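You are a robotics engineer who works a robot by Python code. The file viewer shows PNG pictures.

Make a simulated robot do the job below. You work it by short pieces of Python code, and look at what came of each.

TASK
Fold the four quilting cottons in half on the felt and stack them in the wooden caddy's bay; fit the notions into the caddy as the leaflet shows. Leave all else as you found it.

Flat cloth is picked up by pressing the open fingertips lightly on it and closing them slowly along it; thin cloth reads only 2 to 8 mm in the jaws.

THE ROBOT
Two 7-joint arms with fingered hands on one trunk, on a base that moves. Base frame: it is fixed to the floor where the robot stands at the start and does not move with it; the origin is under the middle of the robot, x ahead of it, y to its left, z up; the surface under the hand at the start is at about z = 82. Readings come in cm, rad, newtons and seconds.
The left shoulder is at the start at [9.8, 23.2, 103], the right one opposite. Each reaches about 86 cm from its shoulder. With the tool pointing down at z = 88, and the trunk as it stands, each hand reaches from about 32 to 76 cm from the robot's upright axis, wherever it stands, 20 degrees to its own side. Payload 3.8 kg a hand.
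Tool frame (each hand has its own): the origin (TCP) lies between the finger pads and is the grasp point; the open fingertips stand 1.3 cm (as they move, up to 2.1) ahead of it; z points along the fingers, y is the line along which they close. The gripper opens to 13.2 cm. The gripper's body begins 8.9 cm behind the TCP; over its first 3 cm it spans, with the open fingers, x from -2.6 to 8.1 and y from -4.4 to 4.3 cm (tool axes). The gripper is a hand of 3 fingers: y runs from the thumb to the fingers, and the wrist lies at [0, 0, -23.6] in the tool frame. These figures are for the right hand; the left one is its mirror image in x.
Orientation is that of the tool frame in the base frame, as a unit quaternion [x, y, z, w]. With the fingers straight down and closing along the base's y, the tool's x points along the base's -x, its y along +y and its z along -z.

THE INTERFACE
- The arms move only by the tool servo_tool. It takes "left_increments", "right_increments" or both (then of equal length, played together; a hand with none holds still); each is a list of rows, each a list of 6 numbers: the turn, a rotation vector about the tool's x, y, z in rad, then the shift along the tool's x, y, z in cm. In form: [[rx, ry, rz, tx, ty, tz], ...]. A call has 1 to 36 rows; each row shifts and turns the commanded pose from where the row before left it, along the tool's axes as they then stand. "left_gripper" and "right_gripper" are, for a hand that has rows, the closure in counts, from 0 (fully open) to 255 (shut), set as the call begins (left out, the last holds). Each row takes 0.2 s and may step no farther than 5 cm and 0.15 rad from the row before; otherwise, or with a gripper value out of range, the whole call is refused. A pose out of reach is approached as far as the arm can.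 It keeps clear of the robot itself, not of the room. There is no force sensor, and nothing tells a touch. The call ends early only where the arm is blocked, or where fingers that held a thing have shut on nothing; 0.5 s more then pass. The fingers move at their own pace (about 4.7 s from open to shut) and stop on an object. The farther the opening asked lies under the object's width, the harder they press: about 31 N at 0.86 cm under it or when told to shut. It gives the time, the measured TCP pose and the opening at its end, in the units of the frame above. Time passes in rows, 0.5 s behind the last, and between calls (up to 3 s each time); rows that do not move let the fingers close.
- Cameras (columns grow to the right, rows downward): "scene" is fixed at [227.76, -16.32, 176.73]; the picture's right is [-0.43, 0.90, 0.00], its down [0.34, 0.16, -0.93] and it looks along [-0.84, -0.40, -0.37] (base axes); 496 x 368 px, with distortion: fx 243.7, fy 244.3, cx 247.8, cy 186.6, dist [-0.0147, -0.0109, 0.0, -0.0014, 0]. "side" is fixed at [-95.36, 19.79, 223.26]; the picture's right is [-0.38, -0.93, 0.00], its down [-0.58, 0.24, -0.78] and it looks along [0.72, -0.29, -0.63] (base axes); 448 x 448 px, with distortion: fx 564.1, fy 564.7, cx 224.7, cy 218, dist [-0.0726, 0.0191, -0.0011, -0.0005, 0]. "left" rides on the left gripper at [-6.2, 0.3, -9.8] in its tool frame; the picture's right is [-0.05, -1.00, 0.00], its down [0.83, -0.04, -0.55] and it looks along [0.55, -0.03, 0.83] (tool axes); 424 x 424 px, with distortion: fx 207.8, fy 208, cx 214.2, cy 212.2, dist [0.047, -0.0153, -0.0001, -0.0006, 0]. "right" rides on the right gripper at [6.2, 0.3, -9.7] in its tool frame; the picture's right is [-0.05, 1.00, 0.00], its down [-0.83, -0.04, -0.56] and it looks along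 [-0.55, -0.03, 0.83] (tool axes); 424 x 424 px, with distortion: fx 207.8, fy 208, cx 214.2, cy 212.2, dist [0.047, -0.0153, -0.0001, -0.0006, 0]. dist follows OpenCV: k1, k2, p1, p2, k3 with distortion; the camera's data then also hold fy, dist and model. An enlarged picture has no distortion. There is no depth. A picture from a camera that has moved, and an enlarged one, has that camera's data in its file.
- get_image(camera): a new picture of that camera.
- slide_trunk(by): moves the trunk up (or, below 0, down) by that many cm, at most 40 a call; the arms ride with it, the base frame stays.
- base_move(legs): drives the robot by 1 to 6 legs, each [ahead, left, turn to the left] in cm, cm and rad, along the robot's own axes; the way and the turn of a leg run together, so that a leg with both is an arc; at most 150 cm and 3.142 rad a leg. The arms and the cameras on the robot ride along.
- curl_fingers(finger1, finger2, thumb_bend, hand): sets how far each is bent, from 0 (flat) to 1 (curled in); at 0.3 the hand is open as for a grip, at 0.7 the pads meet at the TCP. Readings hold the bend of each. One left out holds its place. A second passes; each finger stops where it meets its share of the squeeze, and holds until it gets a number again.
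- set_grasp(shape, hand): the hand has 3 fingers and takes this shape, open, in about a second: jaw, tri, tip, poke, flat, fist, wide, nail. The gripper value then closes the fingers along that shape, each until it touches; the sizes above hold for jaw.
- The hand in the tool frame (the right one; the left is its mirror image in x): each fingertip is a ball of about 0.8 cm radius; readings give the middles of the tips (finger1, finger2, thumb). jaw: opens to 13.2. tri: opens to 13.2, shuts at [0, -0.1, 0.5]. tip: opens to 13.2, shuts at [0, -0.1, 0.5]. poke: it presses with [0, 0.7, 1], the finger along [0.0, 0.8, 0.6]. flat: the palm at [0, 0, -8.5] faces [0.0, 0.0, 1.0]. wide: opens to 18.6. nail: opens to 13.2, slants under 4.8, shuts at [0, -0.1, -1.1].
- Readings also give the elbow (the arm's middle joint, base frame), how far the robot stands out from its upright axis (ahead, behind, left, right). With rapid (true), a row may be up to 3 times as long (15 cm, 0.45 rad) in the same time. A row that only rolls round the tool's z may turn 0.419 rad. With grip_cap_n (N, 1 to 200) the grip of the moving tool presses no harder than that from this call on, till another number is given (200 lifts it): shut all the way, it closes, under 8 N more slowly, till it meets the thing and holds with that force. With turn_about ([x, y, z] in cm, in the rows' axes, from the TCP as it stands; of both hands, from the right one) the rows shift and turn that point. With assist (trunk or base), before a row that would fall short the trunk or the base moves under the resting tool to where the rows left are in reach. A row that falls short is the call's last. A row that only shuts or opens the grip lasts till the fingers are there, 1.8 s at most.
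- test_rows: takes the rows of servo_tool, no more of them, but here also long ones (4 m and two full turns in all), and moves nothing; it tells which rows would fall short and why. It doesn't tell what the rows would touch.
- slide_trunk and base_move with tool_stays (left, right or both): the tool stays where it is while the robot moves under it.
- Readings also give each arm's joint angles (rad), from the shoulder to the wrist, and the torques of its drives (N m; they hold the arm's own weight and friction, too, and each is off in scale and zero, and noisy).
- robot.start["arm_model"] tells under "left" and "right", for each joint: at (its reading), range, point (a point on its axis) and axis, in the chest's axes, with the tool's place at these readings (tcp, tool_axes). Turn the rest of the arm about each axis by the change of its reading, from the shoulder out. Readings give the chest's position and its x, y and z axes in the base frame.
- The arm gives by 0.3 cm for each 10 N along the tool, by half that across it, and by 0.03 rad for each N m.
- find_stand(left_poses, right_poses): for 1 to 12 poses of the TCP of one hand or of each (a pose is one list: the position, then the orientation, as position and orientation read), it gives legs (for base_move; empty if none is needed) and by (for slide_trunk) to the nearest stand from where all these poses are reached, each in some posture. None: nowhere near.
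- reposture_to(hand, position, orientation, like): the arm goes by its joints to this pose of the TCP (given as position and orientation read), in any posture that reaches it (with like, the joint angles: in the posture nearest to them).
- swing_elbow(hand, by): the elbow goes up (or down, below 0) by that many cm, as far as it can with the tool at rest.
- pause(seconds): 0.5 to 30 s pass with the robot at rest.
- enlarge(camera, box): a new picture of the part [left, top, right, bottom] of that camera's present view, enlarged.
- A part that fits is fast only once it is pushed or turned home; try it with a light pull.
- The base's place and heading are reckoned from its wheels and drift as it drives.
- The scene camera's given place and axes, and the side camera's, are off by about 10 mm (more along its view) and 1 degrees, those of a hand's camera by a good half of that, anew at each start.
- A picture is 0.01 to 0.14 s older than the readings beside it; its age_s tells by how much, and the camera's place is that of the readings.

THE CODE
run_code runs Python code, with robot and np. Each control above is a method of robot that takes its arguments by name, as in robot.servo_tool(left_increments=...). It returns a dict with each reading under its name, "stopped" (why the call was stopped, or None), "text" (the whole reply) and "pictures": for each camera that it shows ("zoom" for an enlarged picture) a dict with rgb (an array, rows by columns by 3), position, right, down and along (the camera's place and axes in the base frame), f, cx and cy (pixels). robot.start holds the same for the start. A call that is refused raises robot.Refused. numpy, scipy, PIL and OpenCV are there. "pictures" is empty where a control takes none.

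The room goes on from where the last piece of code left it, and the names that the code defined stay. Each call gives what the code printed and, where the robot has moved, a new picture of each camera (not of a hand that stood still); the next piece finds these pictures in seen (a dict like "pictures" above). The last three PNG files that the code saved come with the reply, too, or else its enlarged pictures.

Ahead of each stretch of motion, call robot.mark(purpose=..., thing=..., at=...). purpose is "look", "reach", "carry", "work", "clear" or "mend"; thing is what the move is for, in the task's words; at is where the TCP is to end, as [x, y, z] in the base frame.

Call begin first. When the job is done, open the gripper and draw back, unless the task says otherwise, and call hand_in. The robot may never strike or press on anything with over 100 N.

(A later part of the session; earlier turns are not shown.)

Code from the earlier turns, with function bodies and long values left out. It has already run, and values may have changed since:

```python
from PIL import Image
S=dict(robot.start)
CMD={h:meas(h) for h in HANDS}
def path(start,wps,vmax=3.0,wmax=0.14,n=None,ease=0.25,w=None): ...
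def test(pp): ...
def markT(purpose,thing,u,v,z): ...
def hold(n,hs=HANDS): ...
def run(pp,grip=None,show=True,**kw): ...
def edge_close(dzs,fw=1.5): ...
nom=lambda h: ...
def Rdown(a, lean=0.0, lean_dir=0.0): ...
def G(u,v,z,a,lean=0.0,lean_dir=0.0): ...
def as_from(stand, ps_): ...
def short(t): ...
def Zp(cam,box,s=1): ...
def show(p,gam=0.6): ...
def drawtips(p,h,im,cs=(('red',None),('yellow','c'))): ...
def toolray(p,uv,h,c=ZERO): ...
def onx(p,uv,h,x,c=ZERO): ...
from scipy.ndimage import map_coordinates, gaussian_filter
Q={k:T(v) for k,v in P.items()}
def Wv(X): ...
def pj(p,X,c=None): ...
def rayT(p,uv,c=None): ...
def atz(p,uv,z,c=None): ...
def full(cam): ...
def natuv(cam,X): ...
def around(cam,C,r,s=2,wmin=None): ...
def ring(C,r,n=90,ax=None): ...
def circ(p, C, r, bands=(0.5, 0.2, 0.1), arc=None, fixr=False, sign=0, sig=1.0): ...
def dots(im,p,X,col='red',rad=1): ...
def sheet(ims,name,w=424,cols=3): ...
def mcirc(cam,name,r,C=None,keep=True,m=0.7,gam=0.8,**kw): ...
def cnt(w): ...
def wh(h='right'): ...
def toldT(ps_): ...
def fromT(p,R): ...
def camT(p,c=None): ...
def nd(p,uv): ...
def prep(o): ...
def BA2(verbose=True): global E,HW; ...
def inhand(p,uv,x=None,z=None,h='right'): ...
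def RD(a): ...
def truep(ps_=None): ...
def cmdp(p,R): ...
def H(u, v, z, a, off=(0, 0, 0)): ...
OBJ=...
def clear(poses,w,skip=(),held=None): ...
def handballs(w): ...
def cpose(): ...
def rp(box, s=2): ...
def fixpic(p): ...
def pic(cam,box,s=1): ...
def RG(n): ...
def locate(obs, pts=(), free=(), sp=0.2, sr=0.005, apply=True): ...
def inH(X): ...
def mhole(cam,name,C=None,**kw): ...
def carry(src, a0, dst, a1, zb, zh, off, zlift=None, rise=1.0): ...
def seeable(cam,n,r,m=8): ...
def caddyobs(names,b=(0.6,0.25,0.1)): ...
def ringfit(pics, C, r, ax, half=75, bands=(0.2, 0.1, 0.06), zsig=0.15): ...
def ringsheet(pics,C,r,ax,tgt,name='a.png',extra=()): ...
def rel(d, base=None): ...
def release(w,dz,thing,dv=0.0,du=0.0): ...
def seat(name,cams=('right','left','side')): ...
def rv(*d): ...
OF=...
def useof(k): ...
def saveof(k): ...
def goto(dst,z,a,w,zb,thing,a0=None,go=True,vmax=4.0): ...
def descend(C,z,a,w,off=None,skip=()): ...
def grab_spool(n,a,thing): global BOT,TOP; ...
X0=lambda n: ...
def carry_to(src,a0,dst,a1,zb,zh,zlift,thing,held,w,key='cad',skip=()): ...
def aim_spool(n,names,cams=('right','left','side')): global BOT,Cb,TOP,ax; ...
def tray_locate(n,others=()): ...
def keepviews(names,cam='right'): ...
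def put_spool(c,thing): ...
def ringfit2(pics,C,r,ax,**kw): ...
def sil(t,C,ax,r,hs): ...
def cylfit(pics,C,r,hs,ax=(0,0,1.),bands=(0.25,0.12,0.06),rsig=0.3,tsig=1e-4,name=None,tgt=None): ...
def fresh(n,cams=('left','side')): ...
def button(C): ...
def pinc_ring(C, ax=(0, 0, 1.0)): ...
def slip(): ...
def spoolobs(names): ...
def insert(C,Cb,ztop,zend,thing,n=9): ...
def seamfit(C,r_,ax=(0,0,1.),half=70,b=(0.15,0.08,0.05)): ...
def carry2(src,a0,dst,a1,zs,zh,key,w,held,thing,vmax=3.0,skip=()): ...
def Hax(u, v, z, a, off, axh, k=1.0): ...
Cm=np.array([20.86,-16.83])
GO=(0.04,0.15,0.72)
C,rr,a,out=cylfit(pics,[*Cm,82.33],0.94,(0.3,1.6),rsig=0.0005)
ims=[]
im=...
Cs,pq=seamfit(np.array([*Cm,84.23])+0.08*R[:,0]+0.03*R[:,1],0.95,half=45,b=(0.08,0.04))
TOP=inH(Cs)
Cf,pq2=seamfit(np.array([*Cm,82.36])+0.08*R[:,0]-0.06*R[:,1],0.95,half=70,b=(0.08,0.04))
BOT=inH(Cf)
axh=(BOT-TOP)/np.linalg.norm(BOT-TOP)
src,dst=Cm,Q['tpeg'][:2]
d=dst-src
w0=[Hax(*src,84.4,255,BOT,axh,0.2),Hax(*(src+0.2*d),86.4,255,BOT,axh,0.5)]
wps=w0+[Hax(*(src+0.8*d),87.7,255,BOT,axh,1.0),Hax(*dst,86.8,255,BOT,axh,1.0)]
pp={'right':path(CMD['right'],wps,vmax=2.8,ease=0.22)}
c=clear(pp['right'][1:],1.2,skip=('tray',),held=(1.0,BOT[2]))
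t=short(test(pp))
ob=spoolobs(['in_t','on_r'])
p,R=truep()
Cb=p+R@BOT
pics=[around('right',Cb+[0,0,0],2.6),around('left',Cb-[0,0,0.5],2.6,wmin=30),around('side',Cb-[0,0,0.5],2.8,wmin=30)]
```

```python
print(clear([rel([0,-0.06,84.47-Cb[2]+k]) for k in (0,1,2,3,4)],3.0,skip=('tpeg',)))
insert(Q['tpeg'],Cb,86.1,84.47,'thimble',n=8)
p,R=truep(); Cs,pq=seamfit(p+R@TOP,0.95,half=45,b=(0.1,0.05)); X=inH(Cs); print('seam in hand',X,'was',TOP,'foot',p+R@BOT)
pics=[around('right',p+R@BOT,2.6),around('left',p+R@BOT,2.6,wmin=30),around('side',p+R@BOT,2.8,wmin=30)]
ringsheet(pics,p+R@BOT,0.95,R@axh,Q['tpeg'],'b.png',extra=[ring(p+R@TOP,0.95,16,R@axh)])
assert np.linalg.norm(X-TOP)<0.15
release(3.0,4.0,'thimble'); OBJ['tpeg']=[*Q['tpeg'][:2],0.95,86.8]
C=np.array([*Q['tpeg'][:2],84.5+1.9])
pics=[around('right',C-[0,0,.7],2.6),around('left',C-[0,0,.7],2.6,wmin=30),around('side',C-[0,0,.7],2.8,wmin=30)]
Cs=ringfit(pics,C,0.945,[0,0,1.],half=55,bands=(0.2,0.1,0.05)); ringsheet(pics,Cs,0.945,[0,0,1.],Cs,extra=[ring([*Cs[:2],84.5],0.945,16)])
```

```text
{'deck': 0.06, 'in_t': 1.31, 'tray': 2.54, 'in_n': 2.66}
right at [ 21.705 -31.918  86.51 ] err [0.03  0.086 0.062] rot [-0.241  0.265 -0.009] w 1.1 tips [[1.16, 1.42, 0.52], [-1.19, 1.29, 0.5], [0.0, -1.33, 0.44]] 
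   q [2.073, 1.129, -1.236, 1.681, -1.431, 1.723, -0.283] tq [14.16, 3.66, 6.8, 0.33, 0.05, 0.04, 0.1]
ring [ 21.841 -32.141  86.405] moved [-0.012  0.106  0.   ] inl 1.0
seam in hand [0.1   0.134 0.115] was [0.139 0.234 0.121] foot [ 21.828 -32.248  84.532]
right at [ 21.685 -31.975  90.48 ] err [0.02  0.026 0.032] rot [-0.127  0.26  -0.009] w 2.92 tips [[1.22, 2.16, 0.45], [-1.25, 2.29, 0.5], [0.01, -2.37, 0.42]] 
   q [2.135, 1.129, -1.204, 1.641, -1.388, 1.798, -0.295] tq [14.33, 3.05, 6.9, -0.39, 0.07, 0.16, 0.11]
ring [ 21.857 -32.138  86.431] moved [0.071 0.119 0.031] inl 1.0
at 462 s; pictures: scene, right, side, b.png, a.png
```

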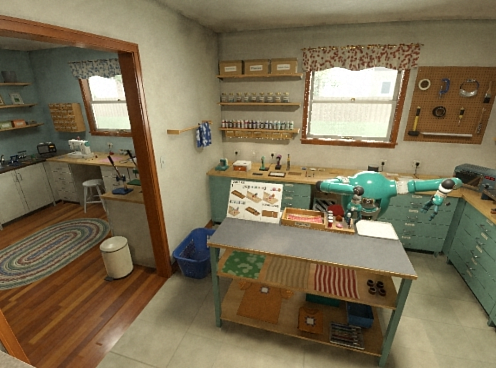

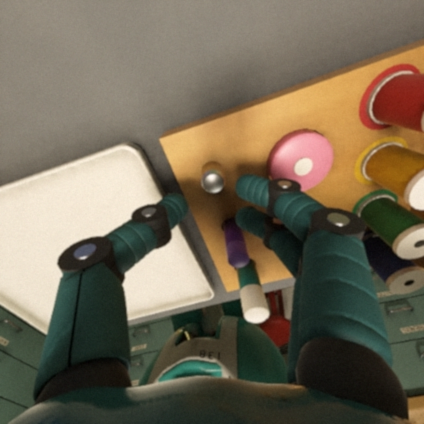

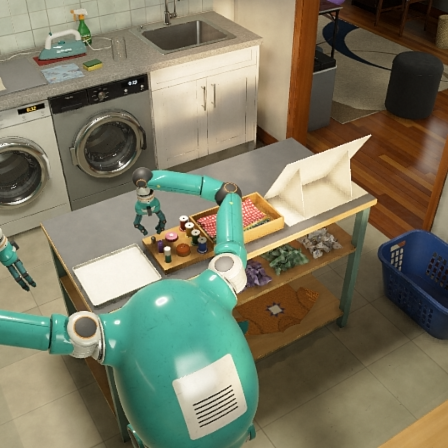

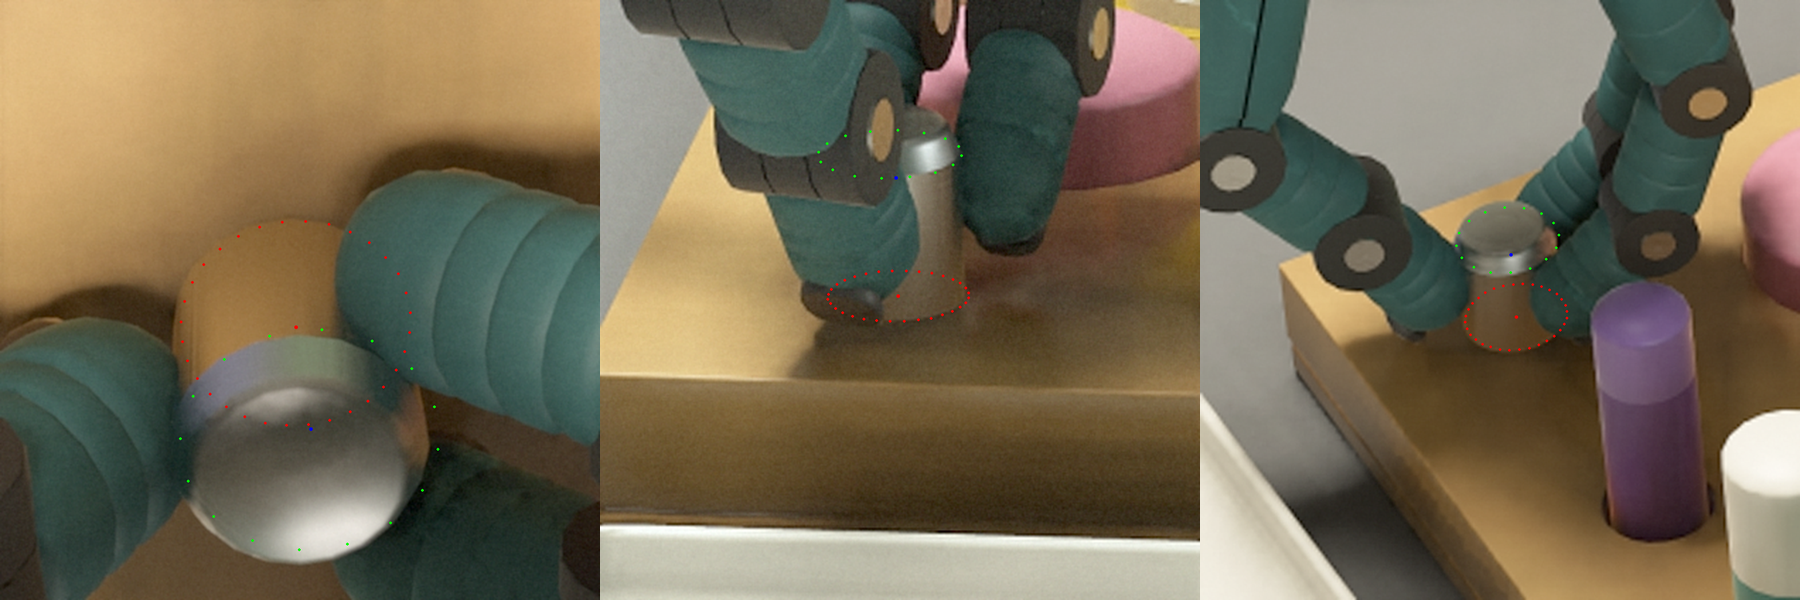

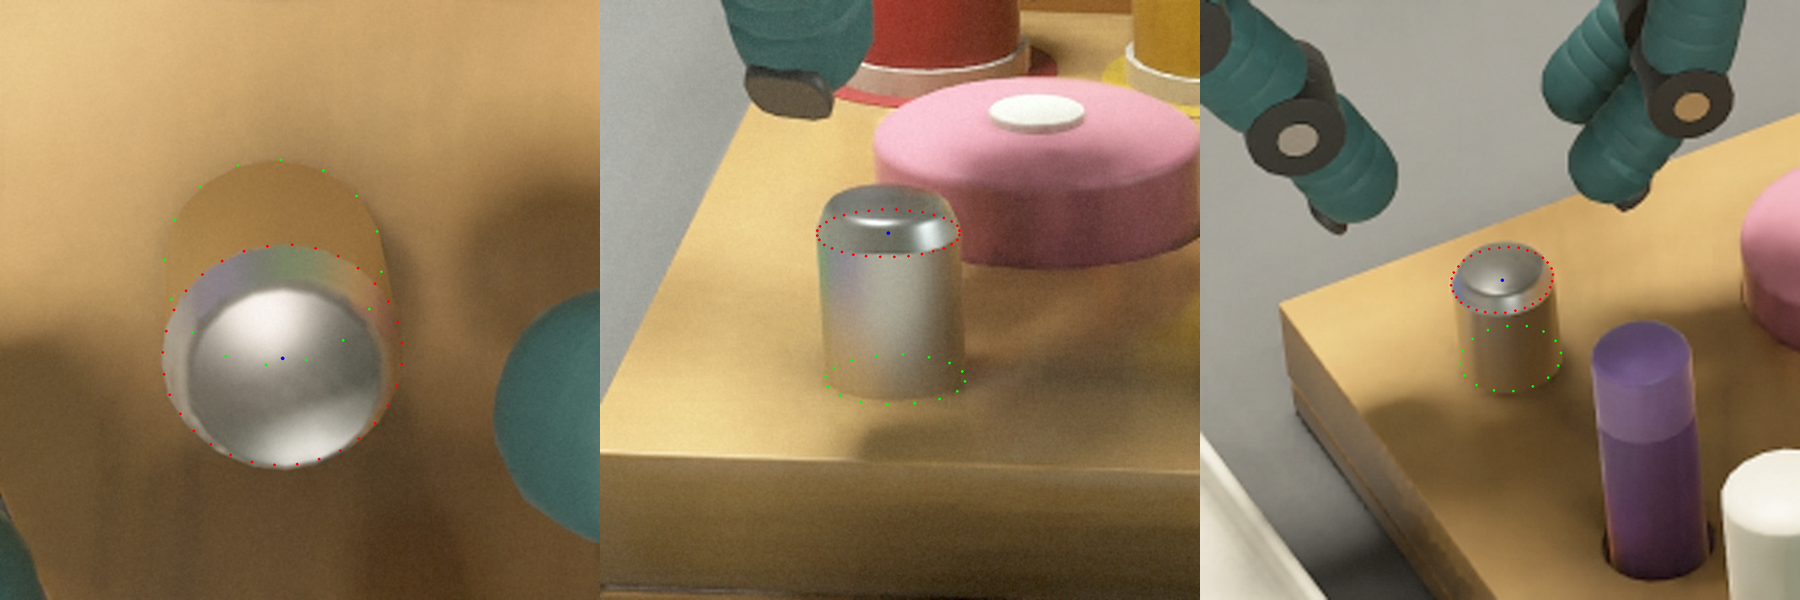

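```python
wps=[H(21.0,-33.0,95,255,GO),H(8,-44,105,255,GO)]
pp={'right':path(CMD['right'],wps,vmax=3.5,ease=0.25)}; pp['left']=[CMD['left']]*len(pp['right'])
c=clear(pp['right'][:3],5); c2=clear(pp['right'][3:],13.2); t=short(test(pp)); print(len(pp['right']),c,c2,t); assert min(c.values())>1 and min(c2.values())>1 and 'every row' in t
markT('clear','caddy',8,-44,105.7); r=run(pp,grip=0)
show(around('left',[15,-45,86],15),0.7).rotate(180).save('a.png')
show(pic('scene',[215,170,405,300],2),0.8).save('b.png')
show(pic('side',[65,150,325,330],2),0.8).save('c.png')
```

```text
11 {'in_n': 3.15, 'tpeg': 3.57, 'in_t': 3.88, 'deck': 4.84} {'on_y': 7.06, 'on_r': 7.51, 'on_g': 7.91, 'in_p2': 9.25} every row is in reach
right at [  7.929 -43.741 105.7  ] err [-0.004  0.044 -0.019] rot [0.035 0.204 0.153] w 13.19 tips [[1.16, 7.41, 0.47], [-1.15, 7.35, 0.47], [0.09, -7.45, 0.38]] 
   q [2.585, 1.639, -1.318, 1.887, -0.984, 2.007, -0.368] tq [6.62, -2.85, 5.47, -2.57, 0.03, 0.06, 0.1]
left at [14.533 16.039 97.98 ] err [ 0.026  0.044 -0.02 ] rot [ 0.225 -0.106  0.051] w 13.18 tips [[-1.21, 7.34, 0.5], [1.21, 7.4, 0.49], [-0.02, -7.46, 0.42]] 
   q [2.522, 1.717, -1.604, 1.796, -0.958, 1.602, 0.654] tq [8.07, -3.24, 5.94, -2.97, 0.3, -0.17, 0.11]
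at 465 s; pictures: scene, right, left, side, a.png, b.png, c.png
```

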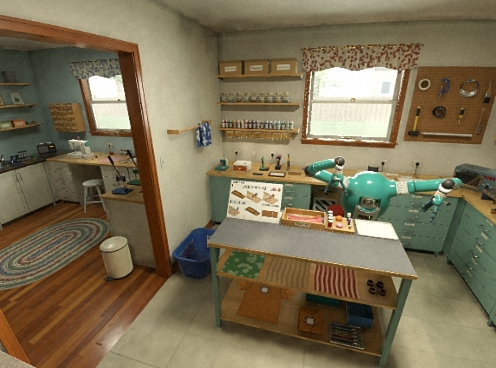

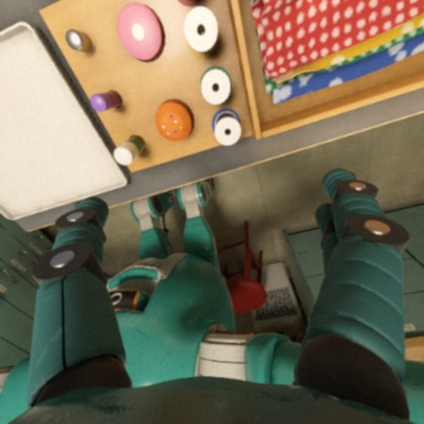

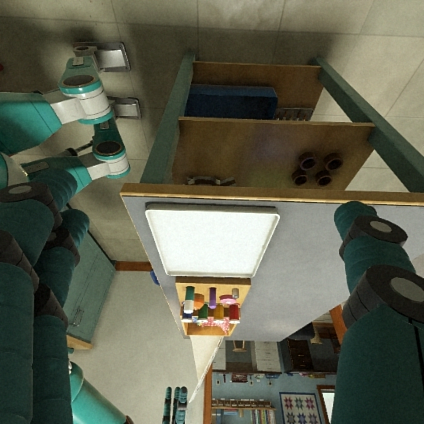

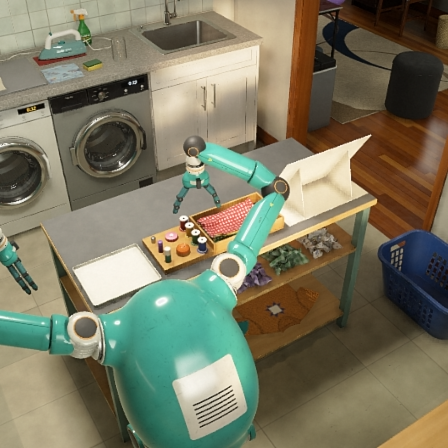

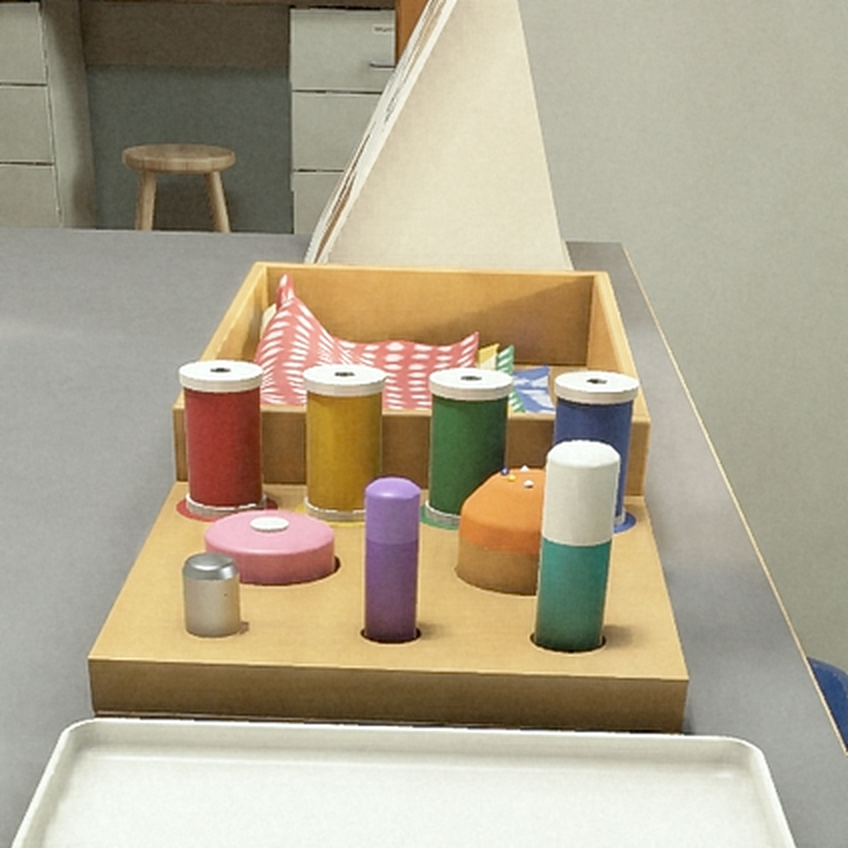

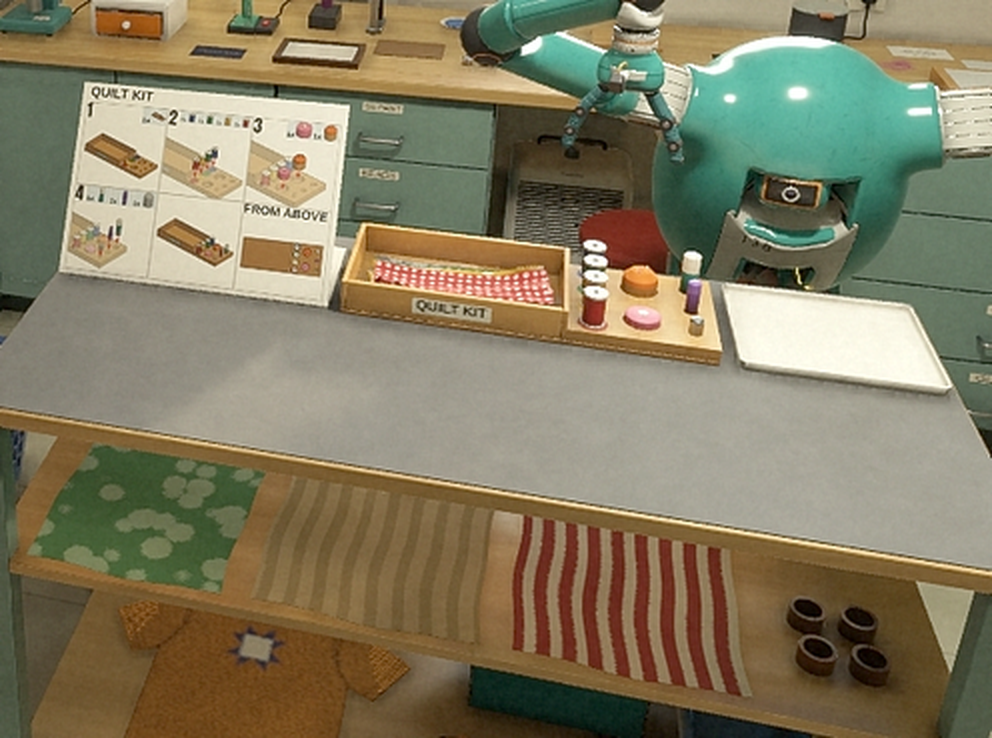

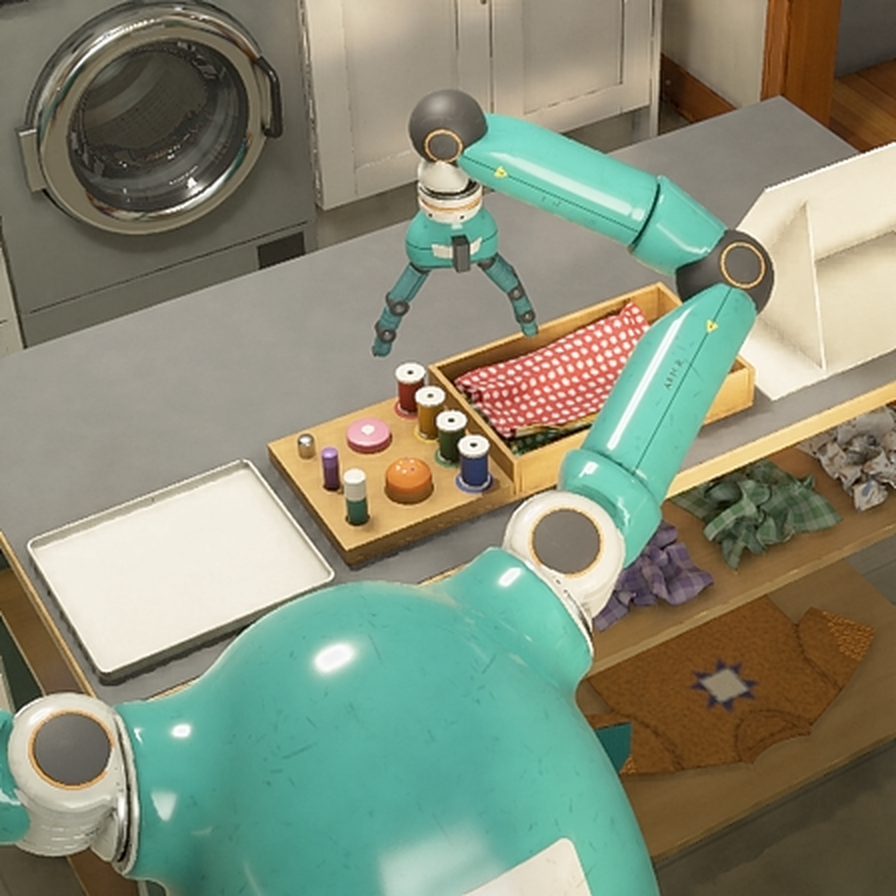

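```python
a1=show(pic('scene',[244,196,284,226],2),0.9); a2=show(pic('scene',[226,184,286,229],2),0.9)
sheet([a1,a2],'a.png',w=800,cols=2)
b1=show(around('left',[19,-72,86],6,wmin=25),0.7).rotate(180); b2=show(around('side',[19,-72,86],6,wmin=30),0.7); b3=show(around('scene',[19,-72,86],6,wmin=30),0.7)
sheet([b1,b2,b3],'b.png',w=620)
ims=[]
for c in('scene','side'):
    s0=robot.start['pictures'][c]['rgb']; s1=robot.get_image(camera=c)['pictures'][c]['rgb']
    df=np.abs(gaussian_filter(s0.astype(float),(1,1,0))-gaussian_filter(s1.astype(float),(1,1,0))).max(2)
    o_=s1.copy(); o_[df>28]=[255,0,255]; ims+=[Image.fromarray(s0),Image.fromarray(o_)]
sheet(ims,'c.png',w=700,cols=2)
```

```text
at 465 s; pictures: a.png, b.png, c.png
```

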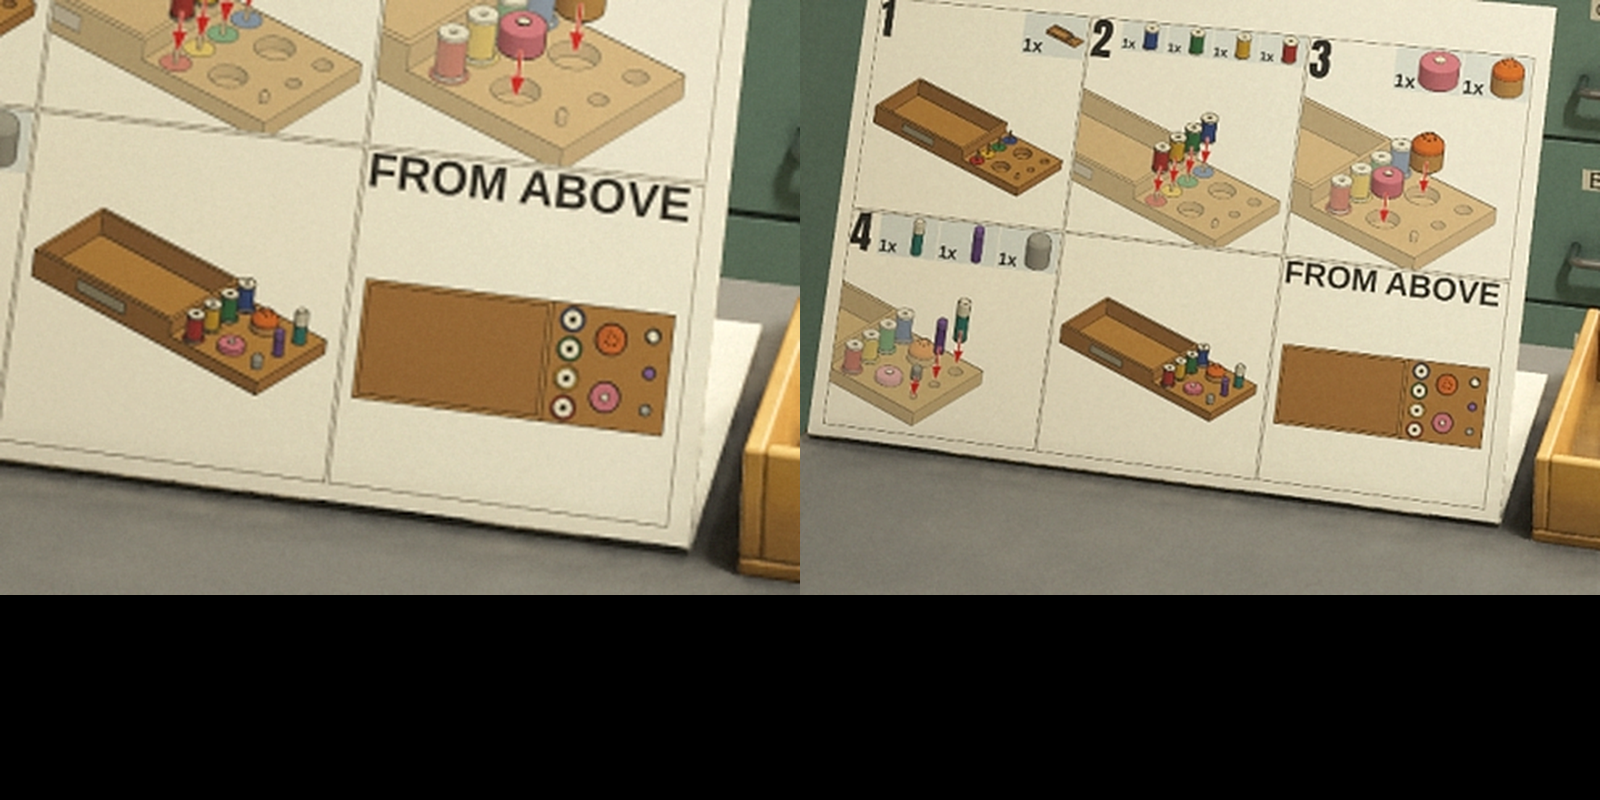

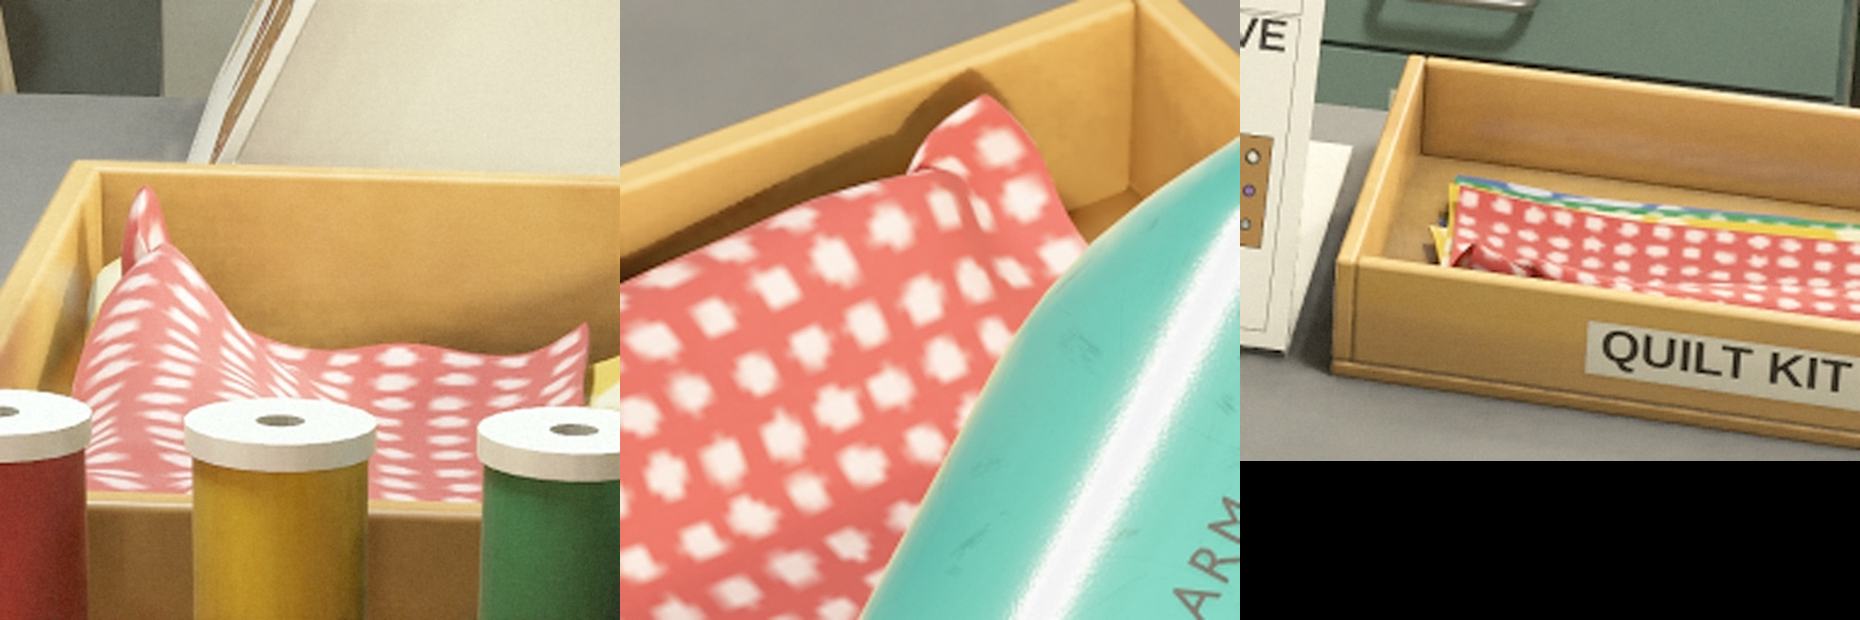

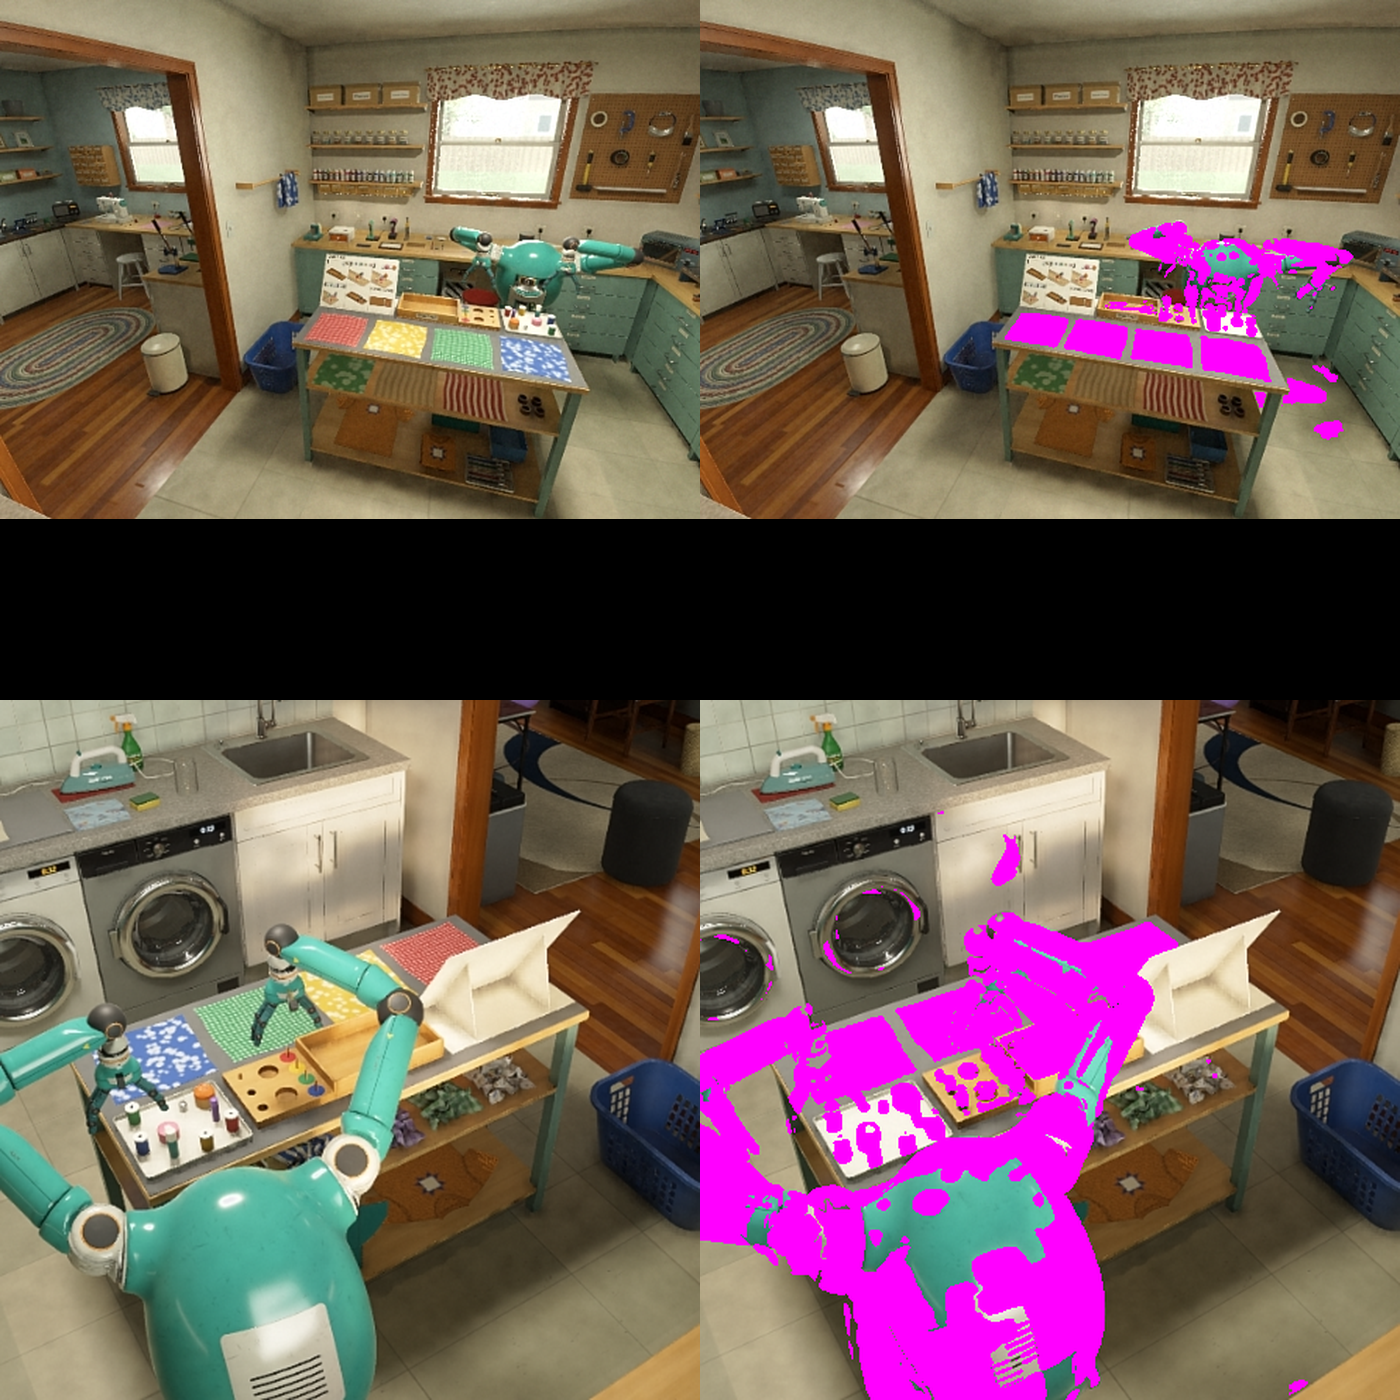

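Request:
hand_in()

```text
Handed in.
```

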